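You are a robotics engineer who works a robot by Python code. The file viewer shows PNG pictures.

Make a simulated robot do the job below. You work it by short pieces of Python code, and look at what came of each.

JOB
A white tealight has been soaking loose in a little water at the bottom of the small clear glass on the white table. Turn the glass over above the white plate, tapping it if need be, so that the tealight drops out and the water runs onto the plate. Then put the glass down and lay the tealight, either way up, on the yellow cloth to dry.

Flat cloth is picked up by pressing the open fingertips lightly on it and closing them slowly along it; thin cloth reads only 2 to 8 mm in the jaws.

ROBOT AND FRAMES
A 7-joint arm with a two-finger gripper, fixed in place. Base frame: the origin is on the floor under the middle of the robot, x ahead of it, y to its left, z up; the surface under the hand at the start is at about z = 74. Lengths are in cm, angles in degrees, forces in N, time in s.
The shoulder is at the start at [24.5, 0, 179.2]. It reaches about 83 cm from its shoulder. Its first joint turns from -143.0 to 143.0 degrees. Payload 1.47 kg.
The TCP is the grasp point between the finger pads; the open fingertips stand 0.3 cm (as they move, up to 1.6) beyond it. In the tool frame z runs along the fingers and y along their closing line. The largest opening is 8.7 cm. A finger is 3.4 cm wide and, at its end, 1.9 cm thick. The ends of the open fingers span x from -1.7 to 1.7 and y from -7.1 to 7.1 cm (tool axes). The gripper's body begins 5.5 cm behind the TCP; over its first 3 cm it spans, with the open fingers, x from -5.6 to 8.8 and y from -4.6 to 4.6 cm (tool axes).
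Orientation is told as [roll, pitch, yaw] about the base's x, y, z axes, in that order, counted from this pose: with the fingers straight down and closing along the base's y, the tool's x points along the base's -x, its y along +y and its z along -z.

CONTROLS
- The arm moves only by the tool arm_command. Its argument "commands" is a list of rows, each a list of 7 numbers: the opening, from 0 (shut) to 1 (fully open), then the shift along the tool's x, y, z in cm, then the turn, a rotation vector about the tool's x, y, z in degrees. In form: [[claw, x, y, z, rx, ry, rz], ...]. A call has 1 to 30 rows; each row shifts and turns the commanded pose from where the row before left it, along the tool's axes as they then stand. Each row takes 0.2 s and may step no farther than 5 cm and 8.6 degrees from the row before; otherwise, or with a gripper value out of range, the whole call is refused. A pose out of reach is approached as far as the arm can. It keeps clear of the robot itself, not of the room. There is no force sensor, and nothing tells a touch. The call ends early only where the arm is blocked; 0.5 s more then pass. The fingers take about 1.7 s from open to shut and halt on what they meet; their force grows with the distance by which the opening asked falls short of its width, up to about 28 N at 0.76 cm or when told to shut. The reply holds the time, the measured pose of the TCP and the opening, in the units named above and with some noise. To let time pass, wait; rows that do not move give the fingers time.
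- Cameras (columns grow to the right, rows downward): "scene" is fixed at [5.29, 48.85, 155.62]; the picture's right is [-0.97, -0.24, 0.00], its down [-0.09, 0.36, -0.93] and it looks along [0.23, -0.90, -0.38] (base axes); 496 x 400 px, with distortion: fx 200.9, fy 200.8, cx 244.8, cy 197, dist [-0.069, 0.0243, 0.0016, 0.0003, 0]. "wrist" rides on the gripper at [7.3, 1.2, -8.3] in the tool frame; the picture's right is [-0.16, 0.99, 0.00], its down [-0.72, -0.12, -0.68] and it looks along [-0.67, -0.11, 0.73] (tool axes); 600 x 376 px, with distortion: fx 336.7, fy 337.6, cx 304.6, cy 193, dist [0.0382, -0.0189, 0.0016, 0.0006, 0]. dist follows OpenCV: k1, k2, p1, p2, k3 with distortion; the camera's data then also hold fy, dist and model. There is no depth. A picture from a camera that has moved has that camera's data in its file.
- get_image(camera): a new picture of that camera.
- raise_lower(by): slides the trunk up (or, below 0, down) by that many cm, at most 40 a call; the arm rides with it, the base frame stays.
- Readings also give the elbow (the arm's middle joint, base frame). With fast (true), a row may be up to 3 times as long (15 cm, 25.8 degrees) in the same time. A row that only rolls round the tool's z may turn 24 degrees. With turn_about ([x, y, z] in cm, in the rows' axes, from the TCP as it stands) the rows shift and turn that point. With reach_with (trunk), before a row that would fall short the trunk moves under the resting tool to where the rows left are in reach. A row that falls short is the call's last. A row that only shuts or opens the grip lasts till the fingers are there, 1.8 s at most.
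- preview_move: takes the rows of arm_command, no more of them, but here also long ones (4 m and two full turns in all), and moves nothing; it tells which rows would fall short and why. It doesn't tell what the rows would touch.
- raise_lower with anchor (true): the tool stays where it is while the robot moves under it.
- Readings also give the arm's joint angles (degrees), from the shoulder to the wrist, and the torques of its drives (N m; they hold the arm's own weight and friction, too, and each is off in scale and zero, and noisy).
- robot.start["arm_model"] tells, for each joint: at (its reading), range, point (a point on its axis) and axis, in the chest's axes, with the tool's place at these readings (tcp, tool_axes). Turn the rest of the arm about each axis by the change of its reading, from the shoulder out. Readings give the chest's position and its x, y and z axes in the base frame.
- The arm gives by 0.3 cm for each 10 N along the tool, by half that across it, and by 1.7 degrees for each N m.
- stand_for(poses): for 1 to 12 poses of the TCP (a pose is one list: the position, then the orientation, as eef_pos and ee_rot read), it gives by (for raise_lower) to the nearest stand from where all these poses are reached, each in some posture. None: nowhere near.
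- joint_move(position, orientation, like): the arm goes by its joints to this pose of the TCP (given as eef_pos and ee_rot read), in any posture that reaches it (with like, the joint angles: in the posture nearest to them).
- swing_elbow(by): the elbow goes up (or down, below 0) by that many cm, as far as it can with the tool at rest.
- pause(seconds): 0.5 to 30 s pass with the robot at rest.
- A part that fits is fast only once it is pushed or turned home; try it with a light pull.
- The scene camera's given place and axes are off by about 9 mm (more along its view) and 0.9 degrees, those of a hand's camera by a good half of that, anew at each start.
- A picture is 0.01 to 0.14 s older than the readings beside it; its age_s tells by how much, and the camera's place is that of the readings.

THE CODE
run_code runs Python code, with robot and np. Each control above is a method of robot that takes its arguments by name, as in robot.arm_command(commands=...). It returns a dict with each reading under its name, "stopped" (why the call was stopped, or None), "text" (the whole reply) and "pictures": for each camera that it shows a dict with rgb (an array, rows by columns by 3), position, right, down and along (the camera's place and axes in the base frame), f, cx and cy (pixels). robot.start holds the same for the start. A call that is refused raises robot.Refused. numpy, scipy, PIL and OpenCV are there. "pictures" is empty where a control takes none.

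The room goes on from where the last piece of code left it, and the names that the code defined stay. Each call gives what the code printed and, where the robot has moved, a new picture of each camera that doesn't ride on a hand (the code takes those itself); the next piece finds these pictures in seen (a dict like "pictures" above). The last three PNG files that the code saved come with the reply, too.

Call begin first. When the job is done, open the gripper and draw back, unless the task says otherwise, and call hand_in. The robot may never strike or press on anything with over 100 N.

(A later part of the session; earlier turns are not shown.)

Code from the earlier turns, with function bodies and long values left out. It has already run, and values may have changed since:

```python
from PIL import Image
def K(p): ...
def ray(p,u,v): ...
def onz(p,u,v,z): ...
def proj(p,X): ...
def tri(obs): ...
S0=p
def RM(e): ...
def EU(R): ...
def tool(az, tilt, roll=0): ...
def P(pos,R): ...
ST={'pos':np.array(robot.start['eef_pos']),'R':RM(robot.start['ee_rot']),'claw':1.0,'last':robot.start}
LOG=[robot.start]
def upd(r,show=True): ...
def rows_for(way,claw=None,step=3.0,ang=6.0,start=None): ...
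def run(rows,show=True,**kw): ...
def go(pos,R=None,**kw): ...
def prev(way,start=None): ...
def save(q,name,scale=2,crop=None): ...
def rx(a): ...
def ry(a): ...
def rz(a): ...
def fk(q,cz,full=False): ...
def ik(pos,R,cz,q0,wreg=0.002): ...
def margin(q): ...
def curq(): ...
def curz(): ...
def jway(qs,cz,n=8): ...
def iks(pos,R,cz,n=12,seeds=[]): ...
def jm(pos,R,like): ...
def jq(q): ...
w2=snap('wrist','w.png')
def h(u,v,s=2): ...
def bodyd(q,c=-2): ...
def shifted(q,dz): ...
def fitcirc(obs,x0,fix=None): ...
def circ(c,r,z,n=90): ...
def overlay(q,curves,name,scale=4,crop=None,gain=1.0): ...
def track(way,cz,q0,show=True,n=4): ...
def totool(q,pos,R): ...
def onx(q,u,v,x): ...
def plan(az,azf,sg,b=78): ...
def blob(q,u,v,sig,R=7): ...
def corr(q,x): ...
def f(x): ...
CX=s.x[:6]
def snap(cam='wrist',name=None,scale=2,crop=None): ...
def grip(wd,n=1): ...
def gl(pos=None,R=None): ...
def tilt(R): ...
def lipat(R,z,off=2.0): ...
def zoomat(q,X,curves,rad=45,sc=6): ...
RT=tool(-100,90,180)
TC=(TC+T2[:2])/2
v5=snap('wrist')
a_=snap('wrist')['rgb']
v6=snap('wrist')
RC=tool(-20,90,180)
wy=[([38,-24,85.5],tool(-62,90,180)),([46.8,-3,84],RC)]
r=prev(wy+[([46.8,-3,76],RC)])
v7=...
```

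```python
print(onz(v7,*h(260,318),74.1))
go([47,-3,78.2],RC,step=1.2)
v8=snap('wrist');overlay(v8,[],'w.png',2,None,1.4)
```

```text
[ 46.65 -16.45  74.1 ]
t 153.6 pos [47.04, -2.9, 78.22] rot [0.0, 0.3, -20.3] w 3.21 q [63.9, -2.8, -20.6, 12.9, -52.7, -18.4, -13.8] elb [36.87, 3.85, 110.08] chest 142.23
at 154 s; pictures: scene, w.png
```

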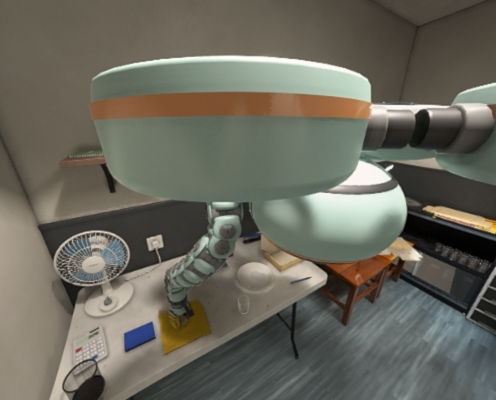

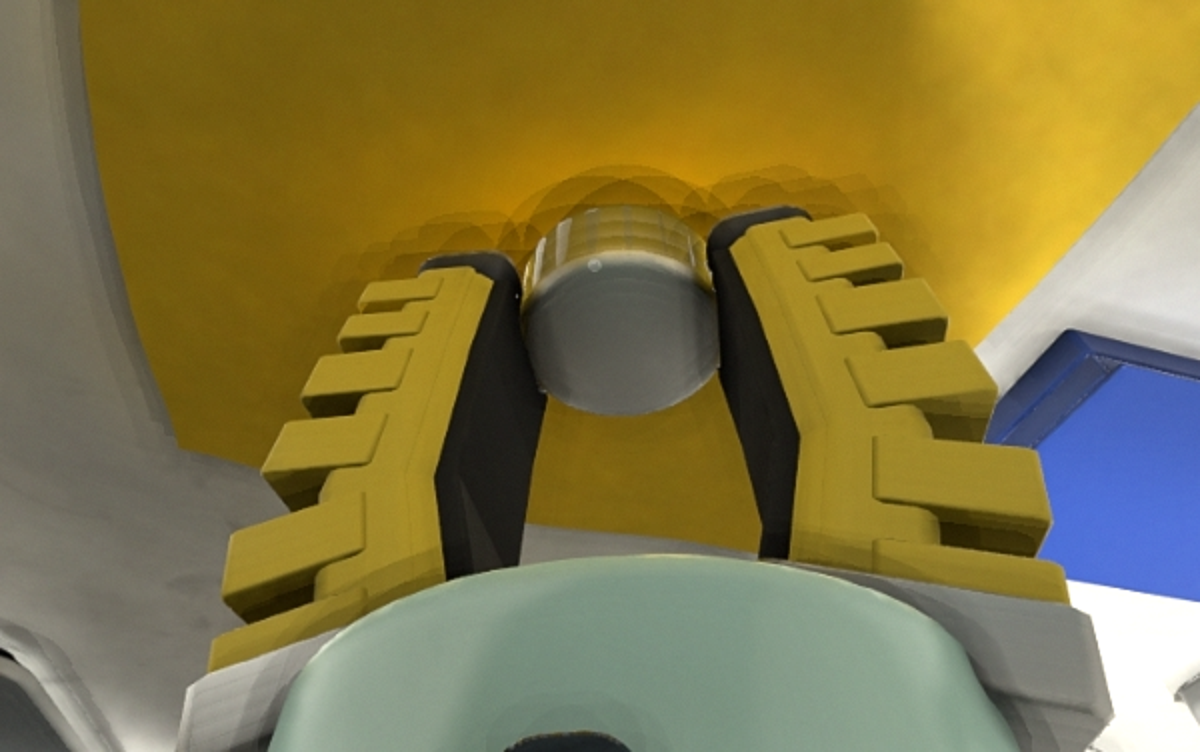

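```python
X,e=tri([(v7,*h(260,318)),(v8,*h(180,448))]);print(X,e)
zc=float(np.clip(X[2],74.05,74.5))
go([47,-3,zc+2.6],RC,step=0.5);a_=snap('wrist')['rgb']
go([47,-3,zc+2.05],RC,step=0.2);b_=snap('wrist')['rgb']
Image.fromarray(np.hstack([a_[60:260,170:450],b_[60:260,170:450]])).resize((1680,600),Image.BICUBIC).save('m.png')
print(ST['last']['joint torques'])
```

```text
[ 46.44 -15.75  74.85] [array([0.8, 0.4]), array([-1.1, -0.4])]
t 154.6 pos [46.84, -3.12, 77.09] rot [0.1, -0.3, -20.2] w 3.21 q [65.1, -1.9, -19.3, 11.4, -51.8, -17.2, -11.5] elb [36.79, 3.14, 109.6] chest 142.23  
t 155.4 pos [47.02, -3.07, 76.59] rot [0.2, -0.2, -19.8] w 3.21 q [65.3, -1.2, -18.8, 10.2, -52.2, -16.7, -8.7] elb [37.04, 2.33, 109.42] chest 142.23  
[-0.13, 1.31, -5.6, 1.08, 0.21, -0.12, -0.15]
at 156 s; pictures: scene, m.png
```

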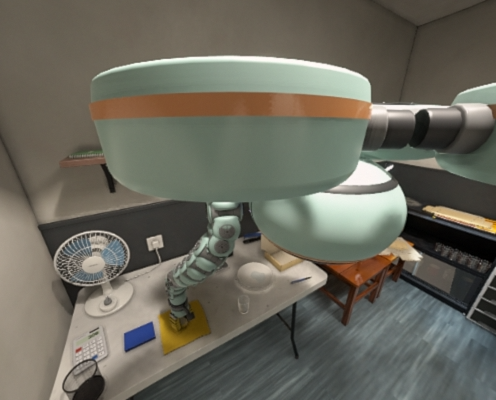

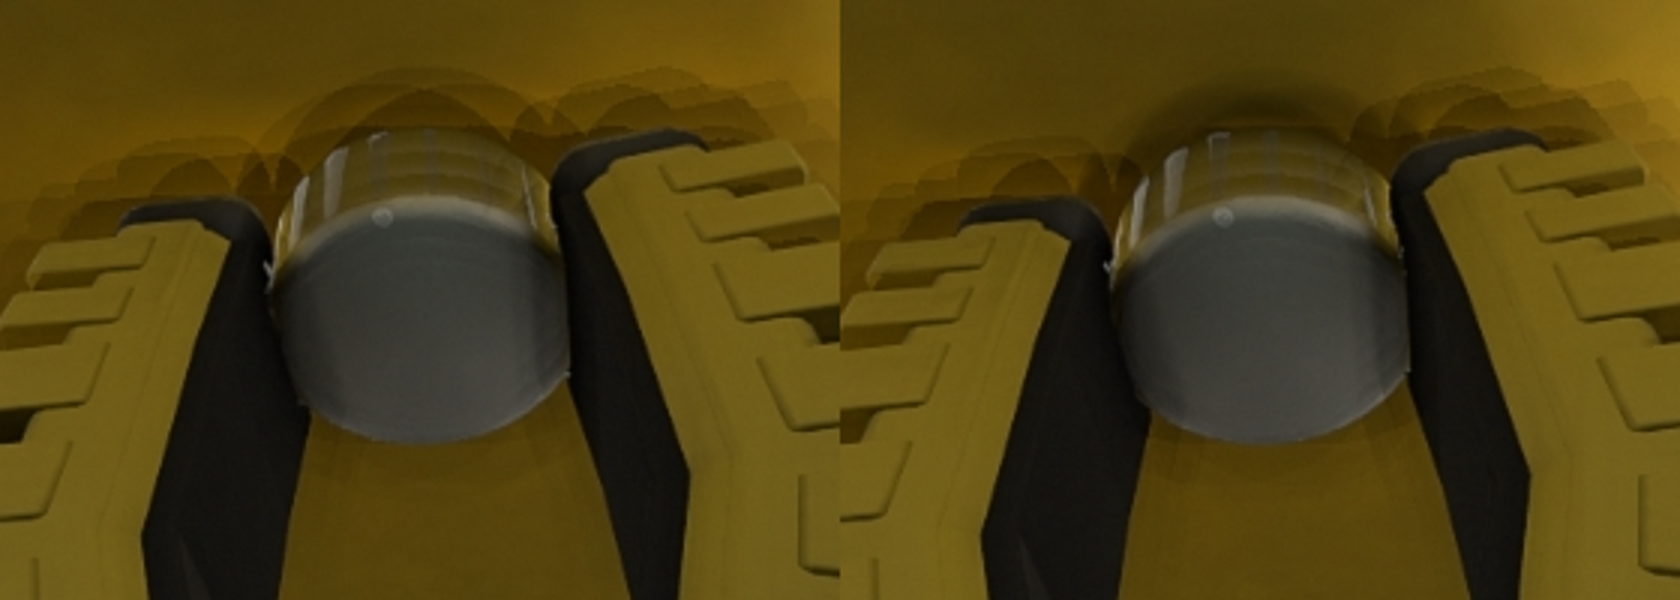

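```python
go([47.02,-3.07,76.38],RC,step=0.1);a_=snap('wrist')['rgb']
grip(3.9,2);grip(5.2,2);b_=snap('wrist')['rgb']
Image.fromarray(np.hstack([a_[60:260,170:450],b_[60:260,170:450]])).resize((1680,600),Image.BICUBIC).save('m.png')
go([47,-3,82],RC,step=1.0)
grip(8.7,1)
upd(robot.raise_lower(by=8))
v9=snap('wrist');overlay(v9,[],'w.png',2,None,1.3)
```

```text
t 156.5 pos [47.13, -3.06, 76.57] rot [-0.3, 0.1, -19.8] w 3.25 q [65.1, -0.8, -18.7, 9.7, -52.8, -16.7, -6.8] elb [37.18, 1.84, 109.33] chest 142.23  
t 157.4 pos [47.04, -2.97, 76.43] rot [-0.3, 0.1, -19.8] w 4.05 q [65.1, -0.7, -18.6, 9.5, -52.9, -16.6, -6.3] elb [37.25, 1.82, 109.12] chest 142.22  
t 158.4 pos [47.06, -2.99, 76.44] rot [-0.3, 0.1, -19.8] w 5.32 q [65.1, -0.7, -18.6, 9.5, -52.9, -16.6, -6.3] elb [37.25, 1.82, 109.12] chest 142.23  
t 160.1 pos [47.01, -3.06, 81.98] rot [0.0, -0.1, -20.1] w 5.32 q [58.8, -5.2, -25.2, 18.0, -56.0, -21.2, -23.3] elb [37.14, 6.21, 112.26] chest 142.04  
t 161.0 pos [47.02, -3.06, 81.98] rot [0.0, -0.1, -20.1] w 8.7 q [58.8, -5.2, -25.2, 18.0, -56.0, -21.2, -23.3] elb [37.14, 6.21, 112.26] chest 142.04  
t 162.6 pos [47.03, -2.87, 89.92] rot [0.0, -0.1, -20.2] w 8.7 q [59.6, -5.3, -25.3, 17.9, -56.6, -21.0, -23.5] elb [37.23, 5.97, 120.45] chest 149.94
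at 163 s; pictures: scene, m.png, w.png
```

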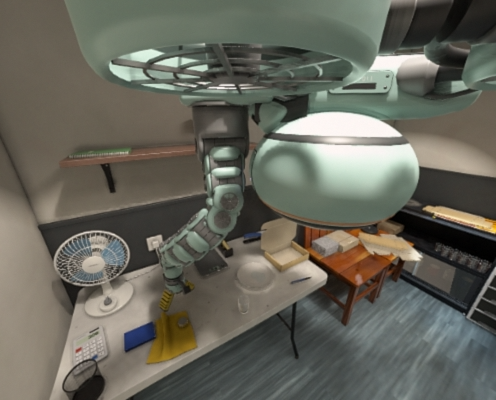

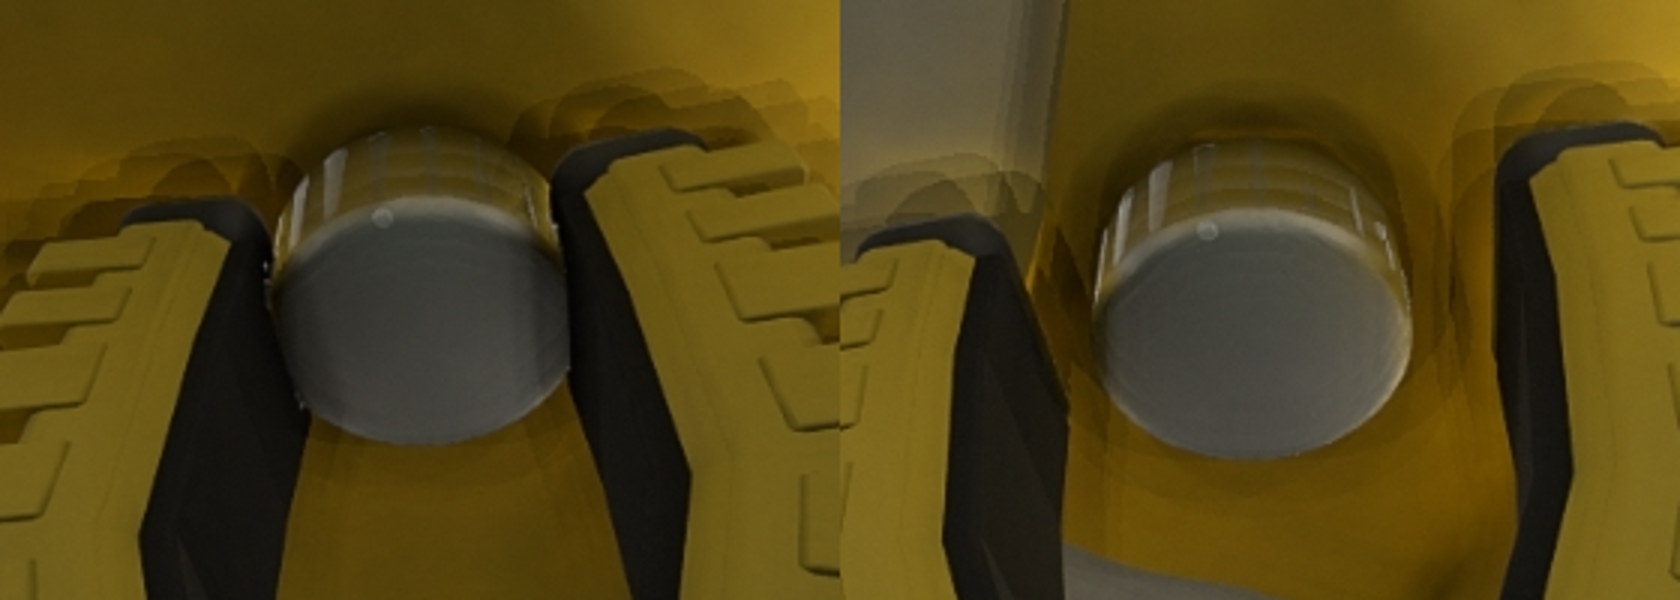

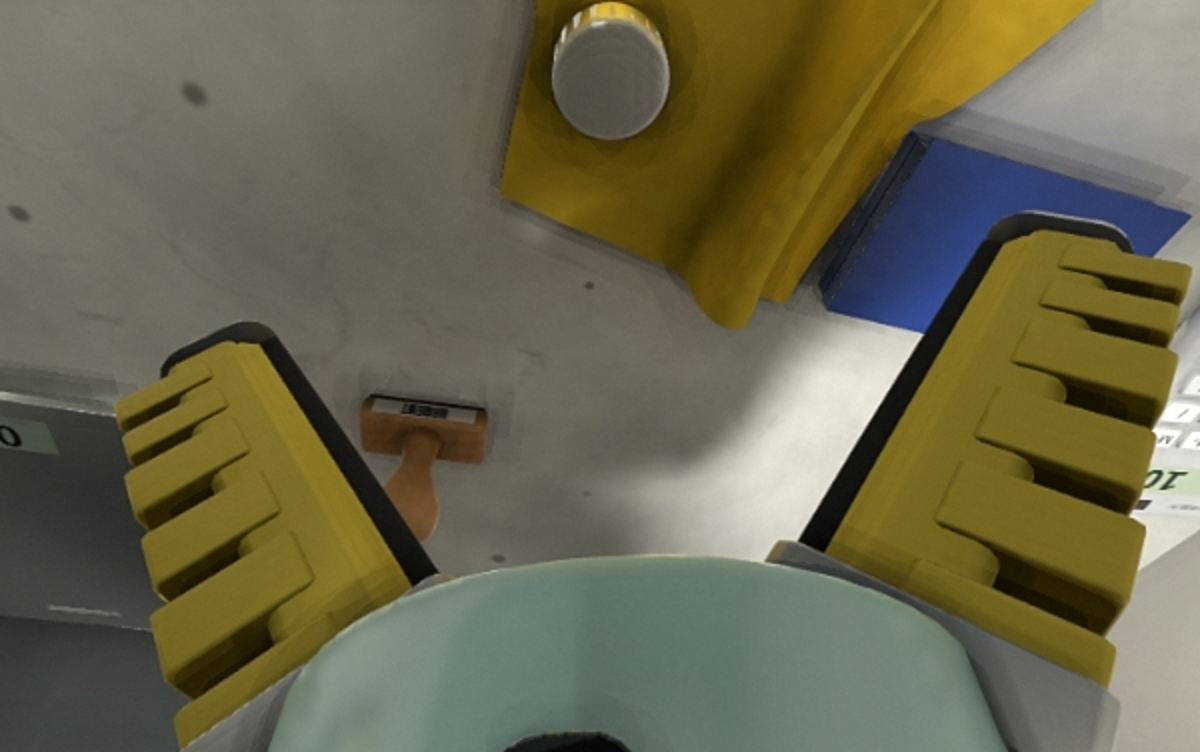

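```python
sA=snap('scene')
upd(robot.pause(seconds=2))
v10=snap('wrist')
print(np.abs(v10['rgb'].astype(float)-v9['rgb']).mean())
RV=tool(-20,125,180)
r=prev([([44,2,97],RV)])
if 'every row' in r['text']:
    go([44,2,97],RV);v11=snap('wrist');overlay(v11,[],'w.png',2,None,1.3)
sB=snap('scene')
c=(110,280,230,380)
Image.fromarray(np.hstack([np.array(Image.fromarray(q['rgb']).crop(c).resize((720,600),Image.BICUBIC)) for q in (S0,sB)])).save('m.png')
```

```text
t 164.6 pos [47.03, -2.86, 89.95] rot [0.0, -0.1, -20.1] w 8.7 q [59.5, -5.3, -25.4, 17.9, -56.6, -21.1, -23.5] elb [37.43, 6.05, 120.53] chest 149.94  
3.713718971631206
every row is in reach
t 166.2 pos [43.93, 1.78, 97.0] rot [-0.2, 35.3, -20.1] w 8.7 q [56.5, 1.5, -28.8, 12.5, -62.8, -36.2, -2.0] elb [42.72, 2.77, 123.18] chest 149.94
at 166 s; pictures: scene, w.png, m.png
```

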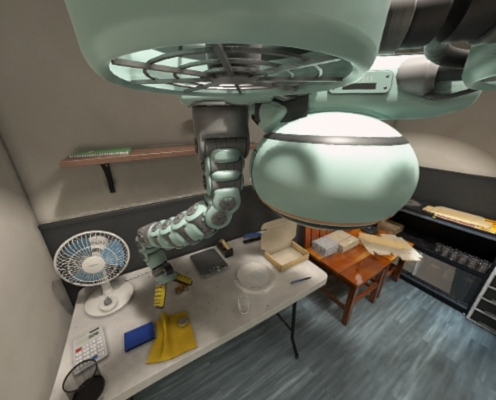

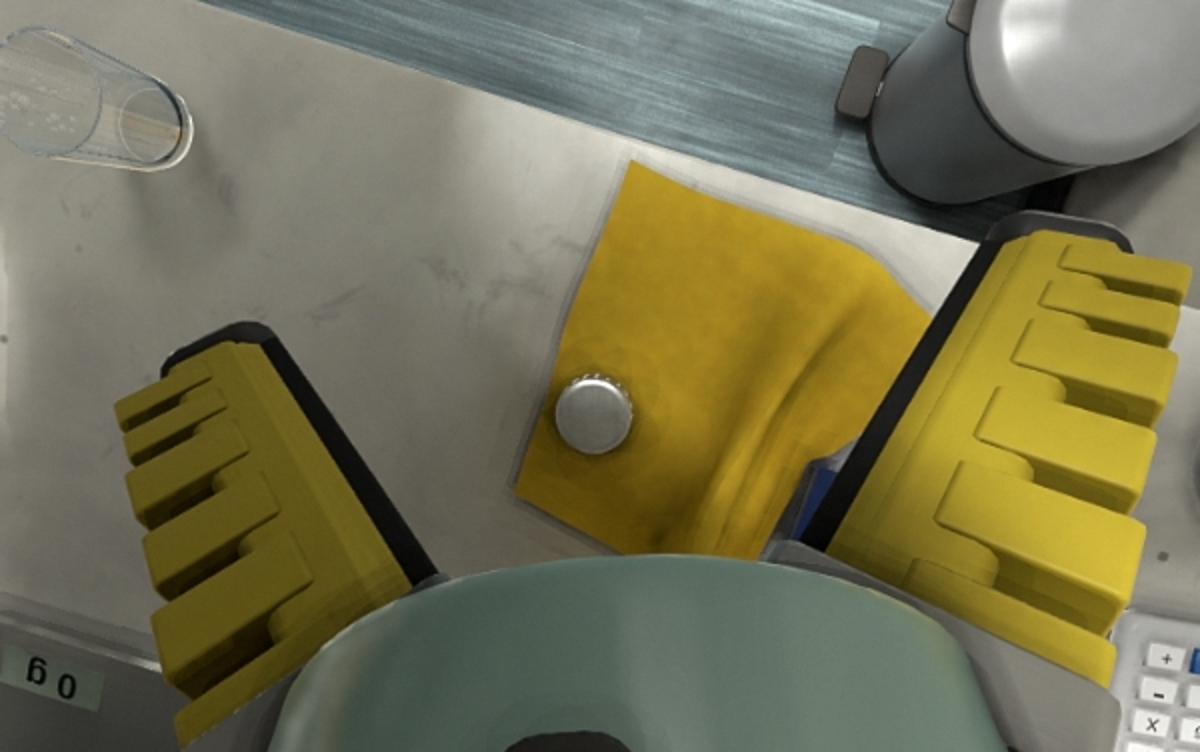

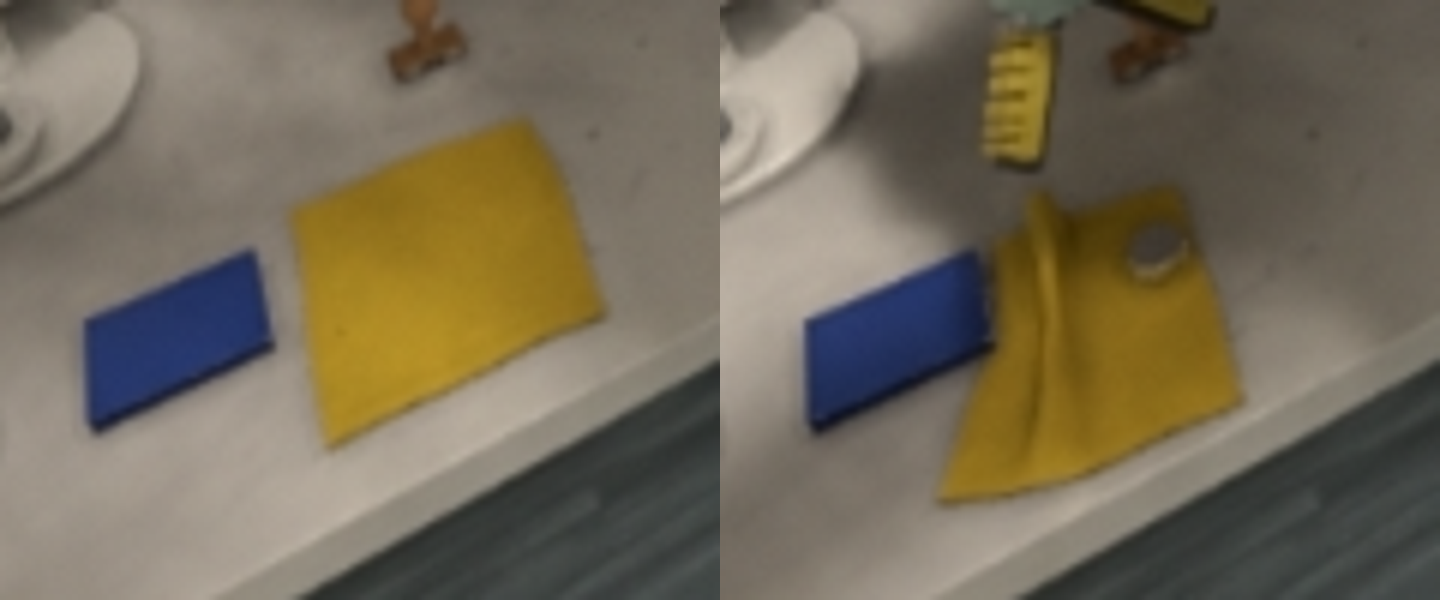

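```python
print('c2 now',tri([(v9,*h(502,197)),(v11,*h(515,492))]))
print('c3 now',onz(v11,*h(632,160),74.3))
T3,e=fitcirc([(v9,[(552,78),(669,75),(610,139),(610,20)]),(v11,[(555,415),(633,413),(594,454),(594,376)])],[47,-3,76,1.87]);print('tealight',T3,e)
def sc(u,v,z=74.3): return onz(S0,110+(u+.5)/6-.5,280+(v+.5)/6-.5,z)
old=np.array([sc(291,210),sc(527,117),sc(606,315),sc(328,450)]);new=np.array([sc(995-720,243),sc(1172-720,185),sc(1243-720,402),sc(937-720,502)])
print(old,new,new-old,sep='\n');print('tealight in scene',sc(1155-720,247,T3[2]))
print('old c2',onz(v7,*h(260,318),74.3),'old c3',onz(corr(w2,CX),*h(425,295),74.3),'old c4',onz(corr(w2,CX),*h(628,502),74.3))
print('ridge end',onz(v9,*h(735,325),76),'edge',onz(v11,*h(400,65),74),onz(v11,*h(900,220),74))
```

```text
c2 now (array([48.81, -8.54, 75.83]), [array([-0.2,  0.1]), array([ 0.1, -0. ])])
c3 now [36.88  4.15 74.3 ]
tealight [47.02 -2.97 76.55  1.87] 0.09271033199428302
[[ 57.79  -0.86  74.3 ]
 [ 44.51 -13.15  74.3 ]
 [ 31.98   0.4   74.3 ]
 [ 45.32  12.86  74.3 ]]
[[57.27  1.75 74.3 ]
 [47.23 -5.97 74.3 ]
 [34.89  7.1  74.3 ]
 [50.06 17.11 74.3 ]]
[[-0.52  2.62  0.  ]
 [ 2.73  7.18  0.  ]
 [ 2.91  6.69  0.  ]
 [ 4.75  4.24  0.  ]]
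tealight in scene [44.75  0.32 76.55]
old c2 [ 46.58 -16.27  74.3 ] old c3 [33.95 -2.49 74.3 ] old c4 [47.32 10.29 74.3 ]
ridge end [58.41 -3.23 76.  ] edge [27.38 -3.95 74.  ] [45.42 14.22 74.  ]
at 166 s; pictures: none, as the robot has not moved
```

```python
RV2=tool(-20,118,180)
wy=[([41,-9,89],RV2),([44,5,89],RV2)]
r=prev(wy)
if 'every row' in r['text']:
    go(*wy[0]);robot.pause(seconds=0.5);u1=snap('wrist');overlay(u1,[],'a.png',2,None,1.3)
    go(*wy[1]);robot.pause(seconds=0.5);u2=snap('wrist');overlay(u2,[],'b.png',2,None,1.3)
```

```text
every row is in reach
t 167.7 pos [40.99, -9.04, 89.03] rot [0.4, 28.0, -19.7] w 8.7 q [68.8, 5.7, -18.4, 7.0, -47.2, -28.4, -8.7] elb [40.54, -6.16, 119.03] chest 149.95  
t 169.8 pos [44.07, 5.31, 88.94] rot [-0.2, 28.0, -20.2] w 8.7 q [51.3, 7.4, -21.1, 2.2, -40.2, -25.8, 21.3] elb [42.81, 0.08, 119.73] chest 149.79
at 170 s; pictures: scene, a.png, b.png
```

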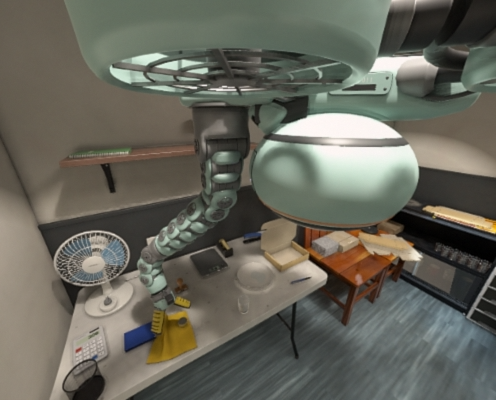

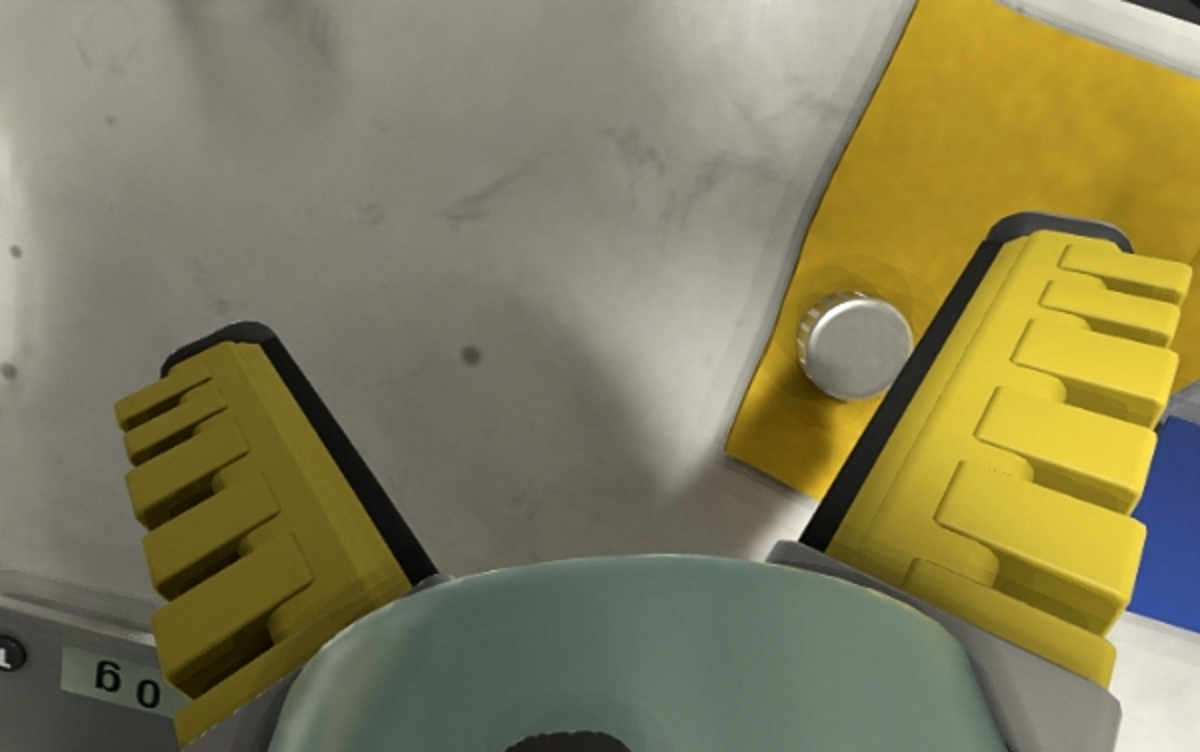

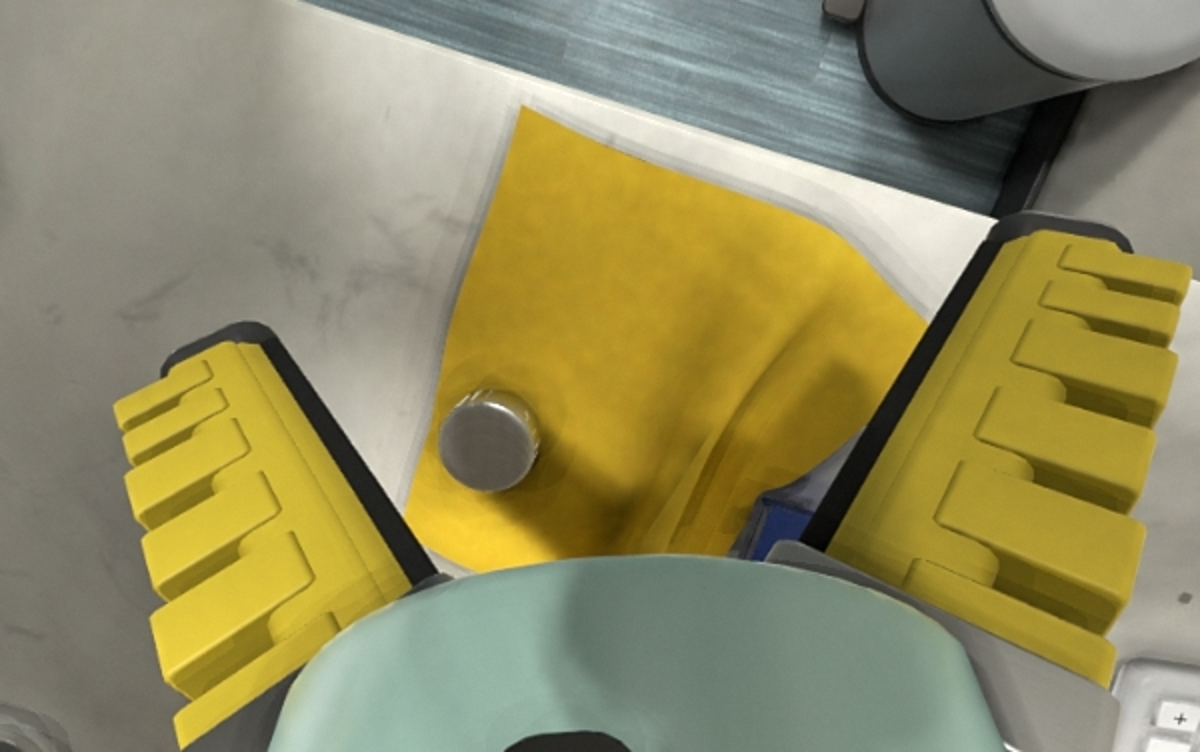

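```python
print('c2',tri([(v9,*h(502,197)),(v11,*h(515,492)),(u1,*h(725,452))]))
print('c3',tri([(u2,*h(522,105)),(v11,*h(632,160))]))
print('spot',tri([(v9,*h(194,93)),(u1,*h(471,355)),(v7,*h(106,174))]))
T3,e=fitcirc([(v9,[(552,78),(669,75),(610,139),(610,20)]),(v11,[(555,415),(633,413),(594,454),(594,376)]),(u1,[(809,349),(913,346),(861,297),(861,401)]),(u2,[(438,447),(535,447),(487,401),(487,492)])],[47,-3,76,1.87]);print('tealight',T3,e)
# height of the near edge: make two views agree
e1=[(917,0),(880,80),(842,160),(806,240),(775,325),(745,400)];e2=[(522,105),(497,180),(470,265),(447,340),(434,420),(410,505)]
for z in (74.0,74.3,74.6,74.9,75.2):
    A=np.array([onz(u1,*h(*a),z)[:2] for a in e1]);B=np.array([onz(u2,*h(*a),z)[:2] for a in e2])
    t_=np.array([.68,-.73]);n_=np.array([.73,.68])
    print(z,A@n_-np.interp(A@t_,B@t_,B@n_))
```

```text
c2 (array([49.05, -8.97, 74.69]), [array([-1.4, -2.1]), array([0.1, 0.4]), array([1. , 1.4])])
c3 (array([36.9 ,  4.15, 74.38]), [array([-0.1, -0.2]), array([0. , 0.1])])
spot (array([ 40.91, -16.44,  73.88]), [array([-0.5, -1.8]), array([-0. ,  0.6]), array([0.4, 1.1])])
tealight [47.08 -3.01 76.15  1.88] 0.14786991851246545
74.0 [ 0.04  0.09  0.07  0.08 -0.07 -0.04]
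74.3 [-0.1  -0.05 -0.06 -0.05 -0.21 -0.18]
74.6 [-0.23 -0.18 -0.2  -0.19 -0.36 -0.32]
74.9 [-0.36 -0.32 -0.34 -0.33 -0.51 -0.45]
75.2 [-0.49 -0.45 -0.47 -0.48 -0.64 -0.59]
at 170 s; pictures: none, as the robot has not moved
```

```python
Image.fromarray(np.clip(np.vstack([a_,b_])*1.5,0,255).astype(np.uint8)).resize((900,1128),Image.BICUBIC).save('m.png')
for l in LOG[-13:-4]: print(l['t'],l['eef_pos'],l['grip_width'],l['joint torques'])
```

```text
153.6 [47.04, -2.9, 78.22] 3.21 [-0.42, 2.29, -5.11, 2.34, -0.01, 0.02, -0.07]
154.6 [46.84, -3.12, 77.09] 3.21 [0.09, 1.99, -5.63, 1.24, 0.15, -0.09, -0.11]
155.4 [47.02, -3.07, 76.59] 3.21 [-0.13, 1.31, -5.6, 1.08, 0.21, -0.12, -0.15]
156.5 [47.13, -3.06, 76.57] 3.25 [-0.89, 0.57, -4.97, 0.34, 0.13, -0.22, -0.06]
157.4 [47.04, -2.97, 76.43] 4.05 [-0.54, 2.72, -5.35, 1.76, 0.03, -0.02, -0.1]
158.4 [47.06, -2.99, 76.44] 5.32 [-0.34, 2.34, -5.38, 1.61, 0.05, -0.06, -0.08]
160.1 [47.01, -3.06, 81.98] 5.32 [0.07, 2.64, -4.86, 2.0, -0.01, -0.03, -0.04]
161.0 [47.02, -3.06, 81.98] 8.7 [-0.35, 2.31, -4.94, 1.74, 0.06, -0.05, -0.08]
162.6 [47.03, -2.87, 89.92] 8.7 [-0.77, 2.01, -5.13, 1.79, -0.04, -0.04, -0.13]
at 170 s; pictures: m.png
```

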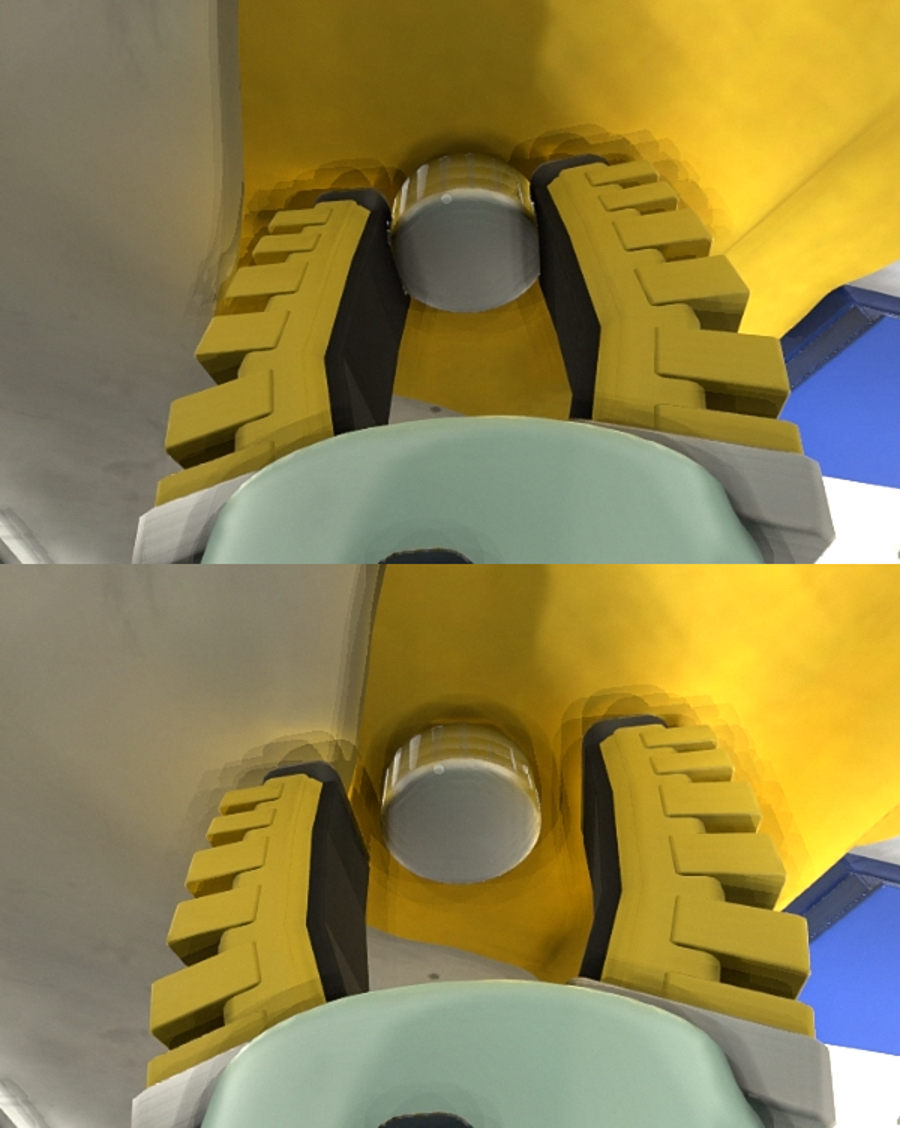

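```python
TC2=np.array([47.06,-3.0])
go([*TC2,89],RC)
upd(robot.raise_lower(by=-8))
grip(5.0,2)
go([*TC2,78.2],RC,step=0.8)
v12=snap('wrist');overlay(v12,[circ(TC2,1.87,76.1,30)],'w.png',2,None,1.4)
```

```text
t 171.9 pos [46.99, -3.16, 89.07] rot [-0.1, 0.2, -20.2] w 8.7 q [53.7, -3.8, -22.3, 17.7, -49.2, -21.8, -18.8] elb [36.63, 5.68, 119.11] chest 149.82  
t 173.5 pos [47.21, -3.36, 81.23] rot [-0.1, 0.2, -20.2] w 8.7 q [55.5, -3.7, -22.2, 17.1, -50.0, -21.3, -18.5] elb [36.63, 5.21, 111.25] chest 142.26  
t 174.6 pos [47.2, -3.37, 81.24] rot [0.1, -0.3, -20.1] w 5.16 q [55.6, -3.9, -22.2, 17.3, -49.4, -21.2, -19.4] elb [36.82, 4.99, 111.31] chest 142.26  
t 175.9 pos [46.94, -2.76, 78.15] rot [-0.1, 0.2, -20.0] w 5.16 q [58.8, -2.1, -19.3, 13.1, -48.6, -18.7, -11.2] elb [36.82, 3.5, 109.82] chest 142.26
at 176 s; pictures: scene, w.png
```

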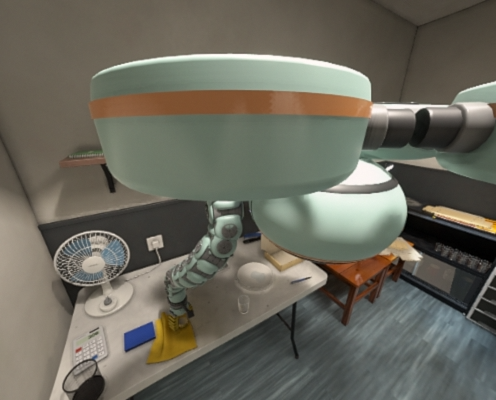

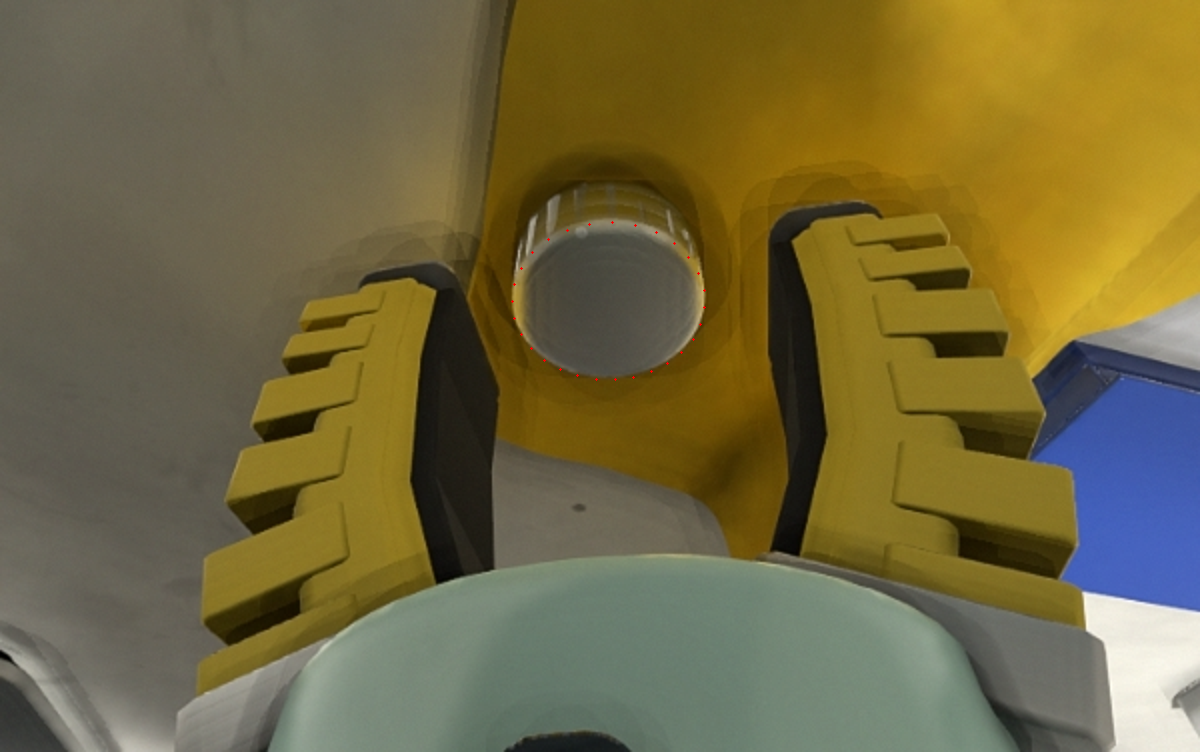

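```python
go([47.04,-3.02,76.55],RC,step=0.35)
grip(3.9,2)
a_=snap('wrist')['rgb'];z_pick=ST['pos'][2]
c=2.8/8.7
run([[c,0,0,-0.03,0,0,0]]*5+[[c,0,0,-0.15,0,0,0]]*2+[[c,0,0,-0.6,0,0,0]]*4)
v13=snap('wrist')
Image.fromarray(np.clip(np.hstack([a_,v13['rgb']])*1.4,0,255).astype(np.uint8)).resize((1800,564),Image.BICUBIC).save('m.png')
```

```text
t 177.1 pos [47.05, -3.16, 76.5] rot [-0.1, 0.1, -20.1] w 5.16 q [60.3, -0.3, -17.6, 10.2, -48.1, -17.0, -5.8] elb [36.8, 1.68, 109.05] chest 142.26  
t 178.3 pos [47.06, -3.19, 76.46] rot [0.2, 0.3, -20.2] w 4.01 q [60.8, -0.1, -17.5, 9.9, -47.6, -17.0, -6.0] elb [37.21, 1.68, 109.02] chest 142.26  
t 181.7 pos [46.94, -3.0, 79.38] rot [0.2, 0.4, -20.1] w 3.17 q [57.1, -2.7, -20.1, 14.9, -47.7, -20.1, -14.8] elb [36.92, 4.13, 110.17] chest 142.26
at 182 s; pictures: scene, m.png
```

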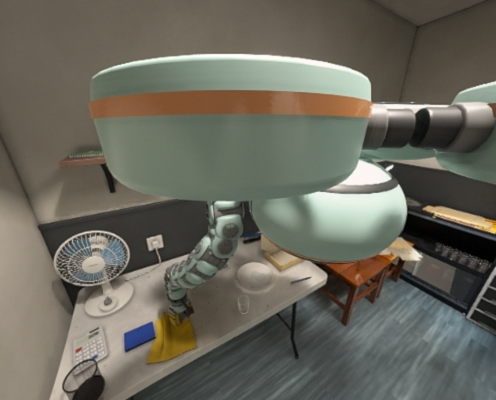

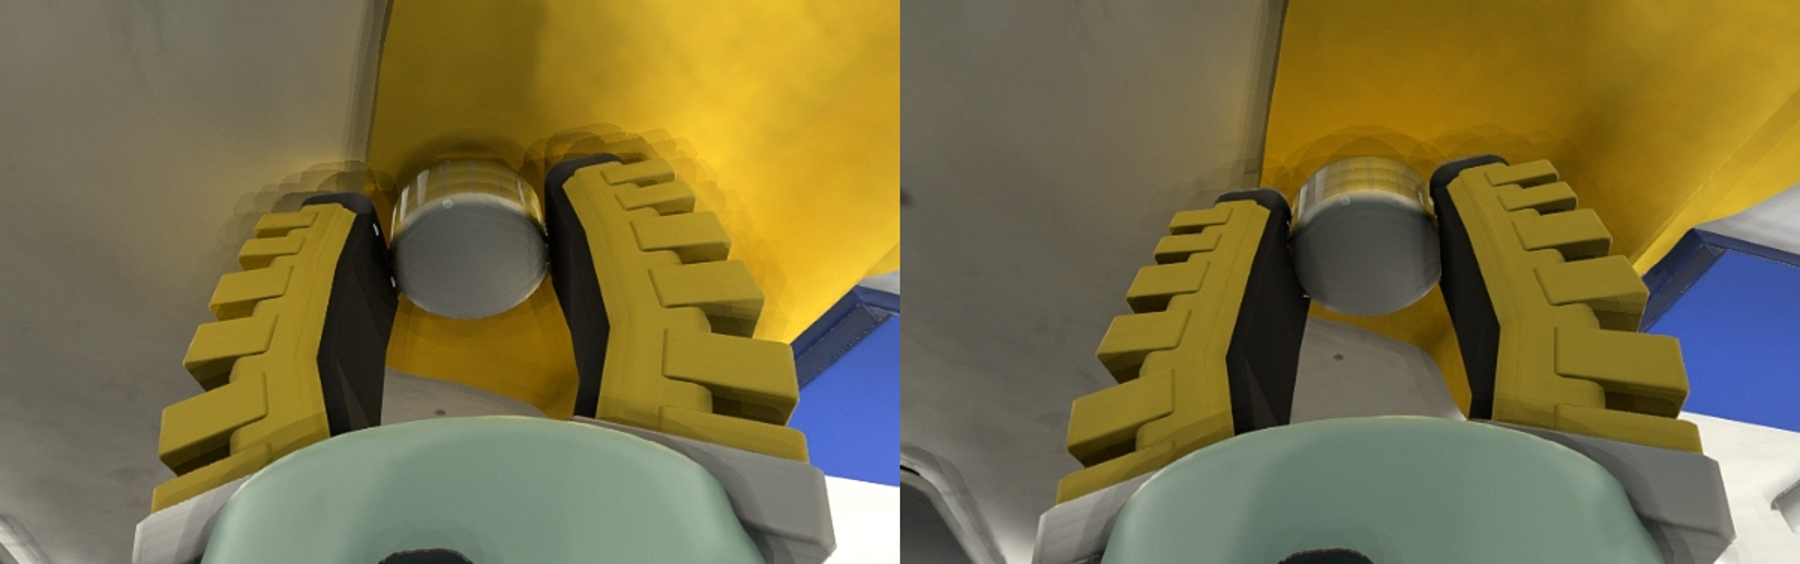

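```python
PK=np.array([23.75,-33.93])
wy=[([47,-3,85],RC),([38,-24,85.5],tool(-62,90,180)),([*PK,85],RT)]
r=prev(wy)
if 'every row' in r['text']:
    run(rows_for(wy,step=2,ang=5))
    upd(robot.raise_lower(by=-6))
    go([*PK,77.4],RT,step=0.6);go([*PK,76.8],RT,step=0.2)
    a_=snap('wrist')['rgb']
    grip(3.9,2);grip(5.2,2)
    go([*PK,80],RT,step=0.8);v14=snap('wrist')
    Image.fromarray(np.hstack([a_,v14['rgb']])).resize((1800,564),Image.BICUBIC).save('m.png')
```

```text
every row is in reach
t 187.0 pos [23.77, -34.0, 84.82] rot [0.2, -0.3, -99.7] w 3.17 q [107.5, 7.9, -9.7, 13.3, -17.8, -26.2, 3.8] elb [25.42, -19.2, 111.85] chest 142.11  
t 188.4 pos [23.74, -34.09, 78.79] rot [0.2, -0.2, -99.7] w 3.17 q [109.8, 7.9, -10.9, 13.0, -20.2, -25.9, 3.4] elb [25.29, -18.87, 106.08] chest 136.03  
t 189.3 pos [23.84, -34.01, 77.55] rot [0.3, -0.1, -100.2] w 3.17 q [110.3, 8.7, -10.4, 11.0, -19.4, -24.1, 5.4] elb [24.91, -19.34, 106.14] chest 136.03  
t 190.4 pos [23.79, -33.83, 76.75] rot [-0.1, 0.2, -100.2] w 3.17 q [110.4, 9.4, -10.0, 9.4, -18.9, -22.9, 6.9] elb [24.37, -19.79, 106.17] chest 136.03  
t 191.4 pos [23.79, -33.85, 76.77] rot [0.0, 0.3, -99.6] w 3.99 q [110.3, 9.4, -10.0, 9.4, -18.9, -22.9, 6.3] elb [24.37, -19.79, 106.17] chest 136.03  
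t 192.3 pos [23.79, -33.85, 76.78] rot [0.0, 0.3, -99.6] w 5.37 q [110.3, 9.4, -10.0, 9.4, -18.9, -22.9, 6.3] elb [24.37, -19.79, 106.17] chest 136.03  
t 193.7 pos [23.65, -33.97, 79.97] rot [0.0, 0.2, -100.3] w 5.37 q [108.4, 7.3, -10.6, 14.7, -19.8, -27.6, 2.8] elb [25.6, -18.39, 106.41] chest 136.03
at 194 s; pictures: scene, m.png
```

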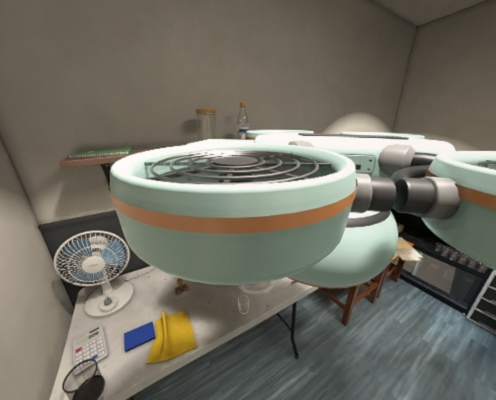

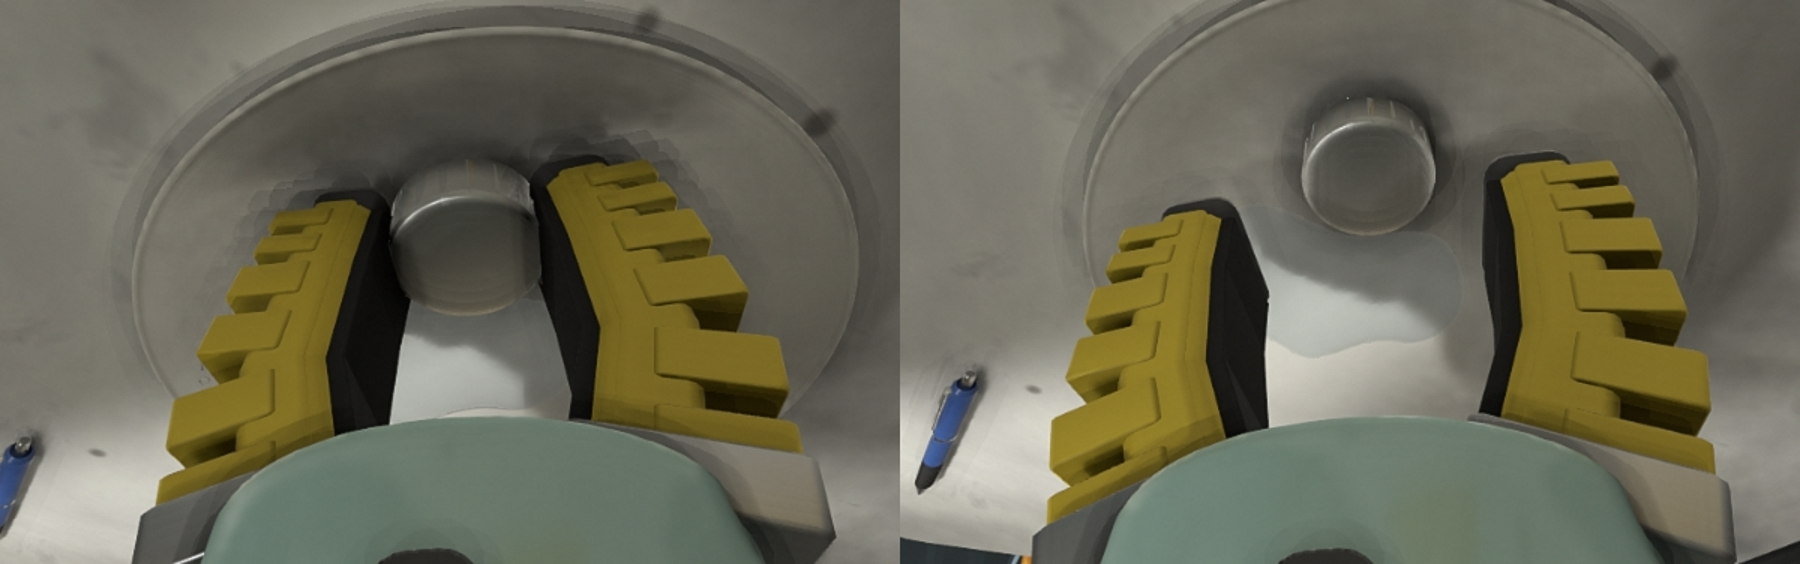

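```python
upd(robot.raise_lower(by=6))
RD=tool(-128,90,180);PD=np.array([46.0,-1.6])
wy=[([38,-24,86],tool(-110,90,180)),([*PD,84],RD)]
dv=np.array([-2.8,-7.0])
r=prev(wy+[([*PD,75.8],RD),([*(PD+dv),75.8],RD)])
if 'every row' in r['text']:
    run(rows_for(wy,step=2.5,ang=6));grip(3.0,1)
    go([*PD,76.7],RD,step=1.0)
    v15=snap('wrist');overlay(v15,[],'w.png',2,None,1.3)
    print(ST['last']['joint torques'])
```

```text
t 195.1 pos [23.69, -33.92, 85.87] rot [-0.3, -0.1, -100.4] w 5.37 q [109.0, 7.2, -11.2, 14.7, -21.3, -27.4, 2.9] elb [26.05, -18.65, 111.98] chest 141.99  
every row is in reach
t 199.0 pos [45.97, -1.56, 84.13] rot [0.2, -0.2, -127.8] w 5.37 q [61.1, -8.6, -31.4, 20.0, -67.7, -20.0, 77.0] elb [37.79, 8.23, 115.11] chest 142.0  
t 199.8 pos [45.97, -1.56, 84.12] rot [0.2, -0.1, -127.8] w 3.13 q [61.1, -8.6, -31.4, 20.0, -67.6, -20.0, 76.8] elb [37.79, 8.23, 115.11] chest 142.0  
t 201.9 pos [45.81, -1.51, 76.62] rot [-0.1, 0.2, -128.3] w 3.13 q [73.9, -4.3, -20.7, 11.2, -60.5, -15.9, 93.6] elb [37.01, 4.36, 109.62] chest 142.0  
[-0.07, 0.68, -5.76, 1.52, 0.15, -0.01, -0.13]
at 202 s; pictures: scene, w.png
```

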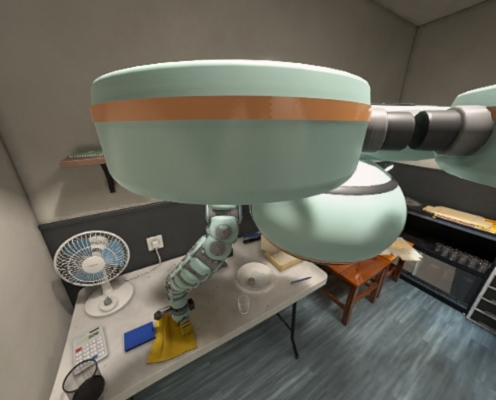

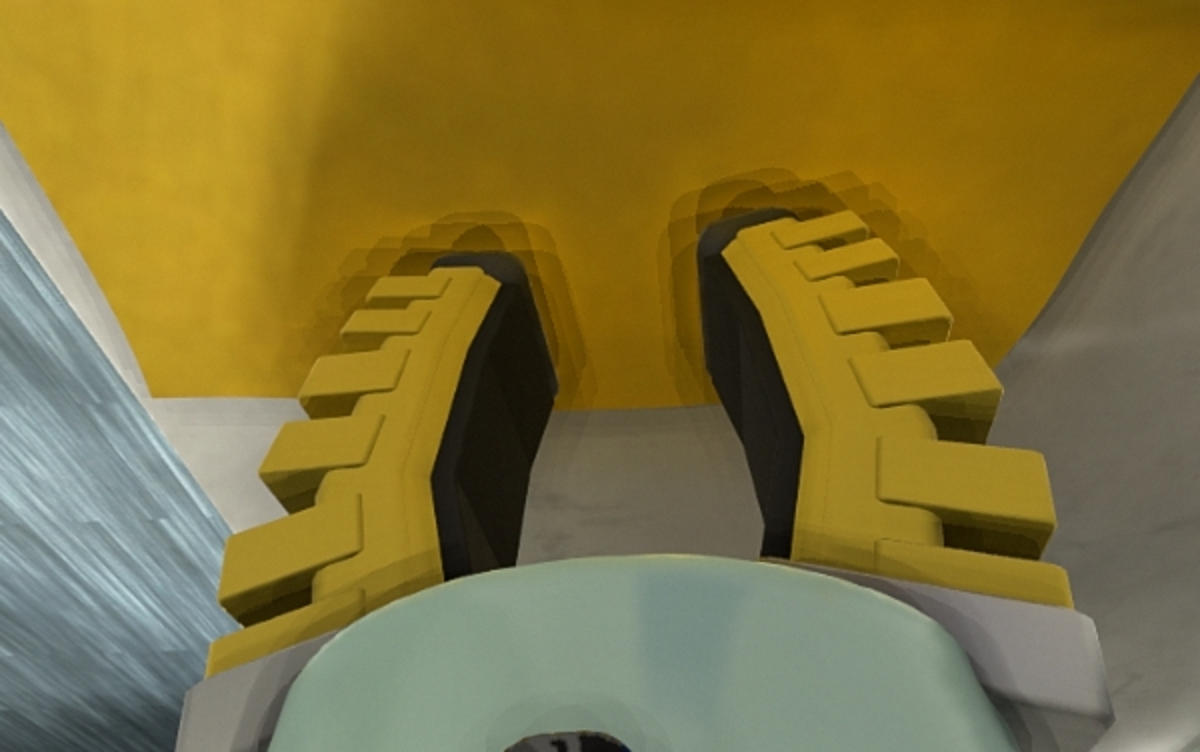

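```python
def ymask(q):
    a=q['rgb'].astype(float);return (a[...,2]<0.45*a[...,0])&(a[...,0]>25)
def feat(q):
    m=ymask(q);col=m[150:270,308:322].mean(1);v=150+np.sum(col>0.5)-.5
    row=m[88:92,0:200].mean(0);uL=np.argmax(row>0.5)-.5
    row=m[68:72,480:600].mean(0);uR=480+np.sum(row>0.5)-.5
    n1=np.array([.73,.68]);t1=np.array([.68,-.73])
    return np.array([onz(q,315,v,74.45)[:2]@n1,onz(q,uL,90,74.45)[:2]@t1,onz(q,uR,70,74.45)[:2]@t1])
f0=feat(v15);print(f0)
def dstep(dz_,dxy=(0,0),n=1):
    d=ST['R'].T@np.array([dxy[0],dxy[1],dz_])/n
    return run([[ST['claw'],*map(float,d),0,0,0]]*n,show=False)
zc_=ST['pos'][2]
for dz_ in (-0.25,-0.2,-0.12,-0.12,-0.1):
    r=dstep(dz_);zc_+=dz_;q=snap('wrist');f=feat(q)
    print(round(zc_,2),r['eef_pos'],r['grip_width'],r['joint torques'],f-f0)
    if np.abs(f-f0).max()>0.5: dstep(0.8);print('lifted');break
overlay(q,[],'w.png',2,None,1.3)
```

```text
[29.24 22.61 41.01]
76.37 [46.03, -1.62, 76.35] 3.13 [-0.37, 1.11, -5.77, 1.54, 0.09, -0.02, -0.12] [ 0.09  0.01 -0.01]
76.17 [45.94, -1.69, 76.15] 3.13 [-0.19, 0.86, -5.67, 1.47, 0.13, -0.03, -0.13] [0.11 0.05 0.03]
76.05 [46.0, -1.5, 76.07] 3.13 [0.22, 1.27, -5.16, 1.3, 0.15, -0.01, -0.13] [ 0.01 -0.03  0.03]
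75.93 [45.92, -1.58, 75.93] 3.14 [-0.4, 0.2, -5.08, 0.89, 0.08, -0.08, -0.07] [-0.02  0.06  0.07]
75.83 [45.94, -1.58, 75.9] 3.14 [-0.28, -0.48, -5.08, 0.87, 0.1, 0.03, -0.07] [0.02 0.09 0.09]
at 205 s; pictures: scene, w.png
```

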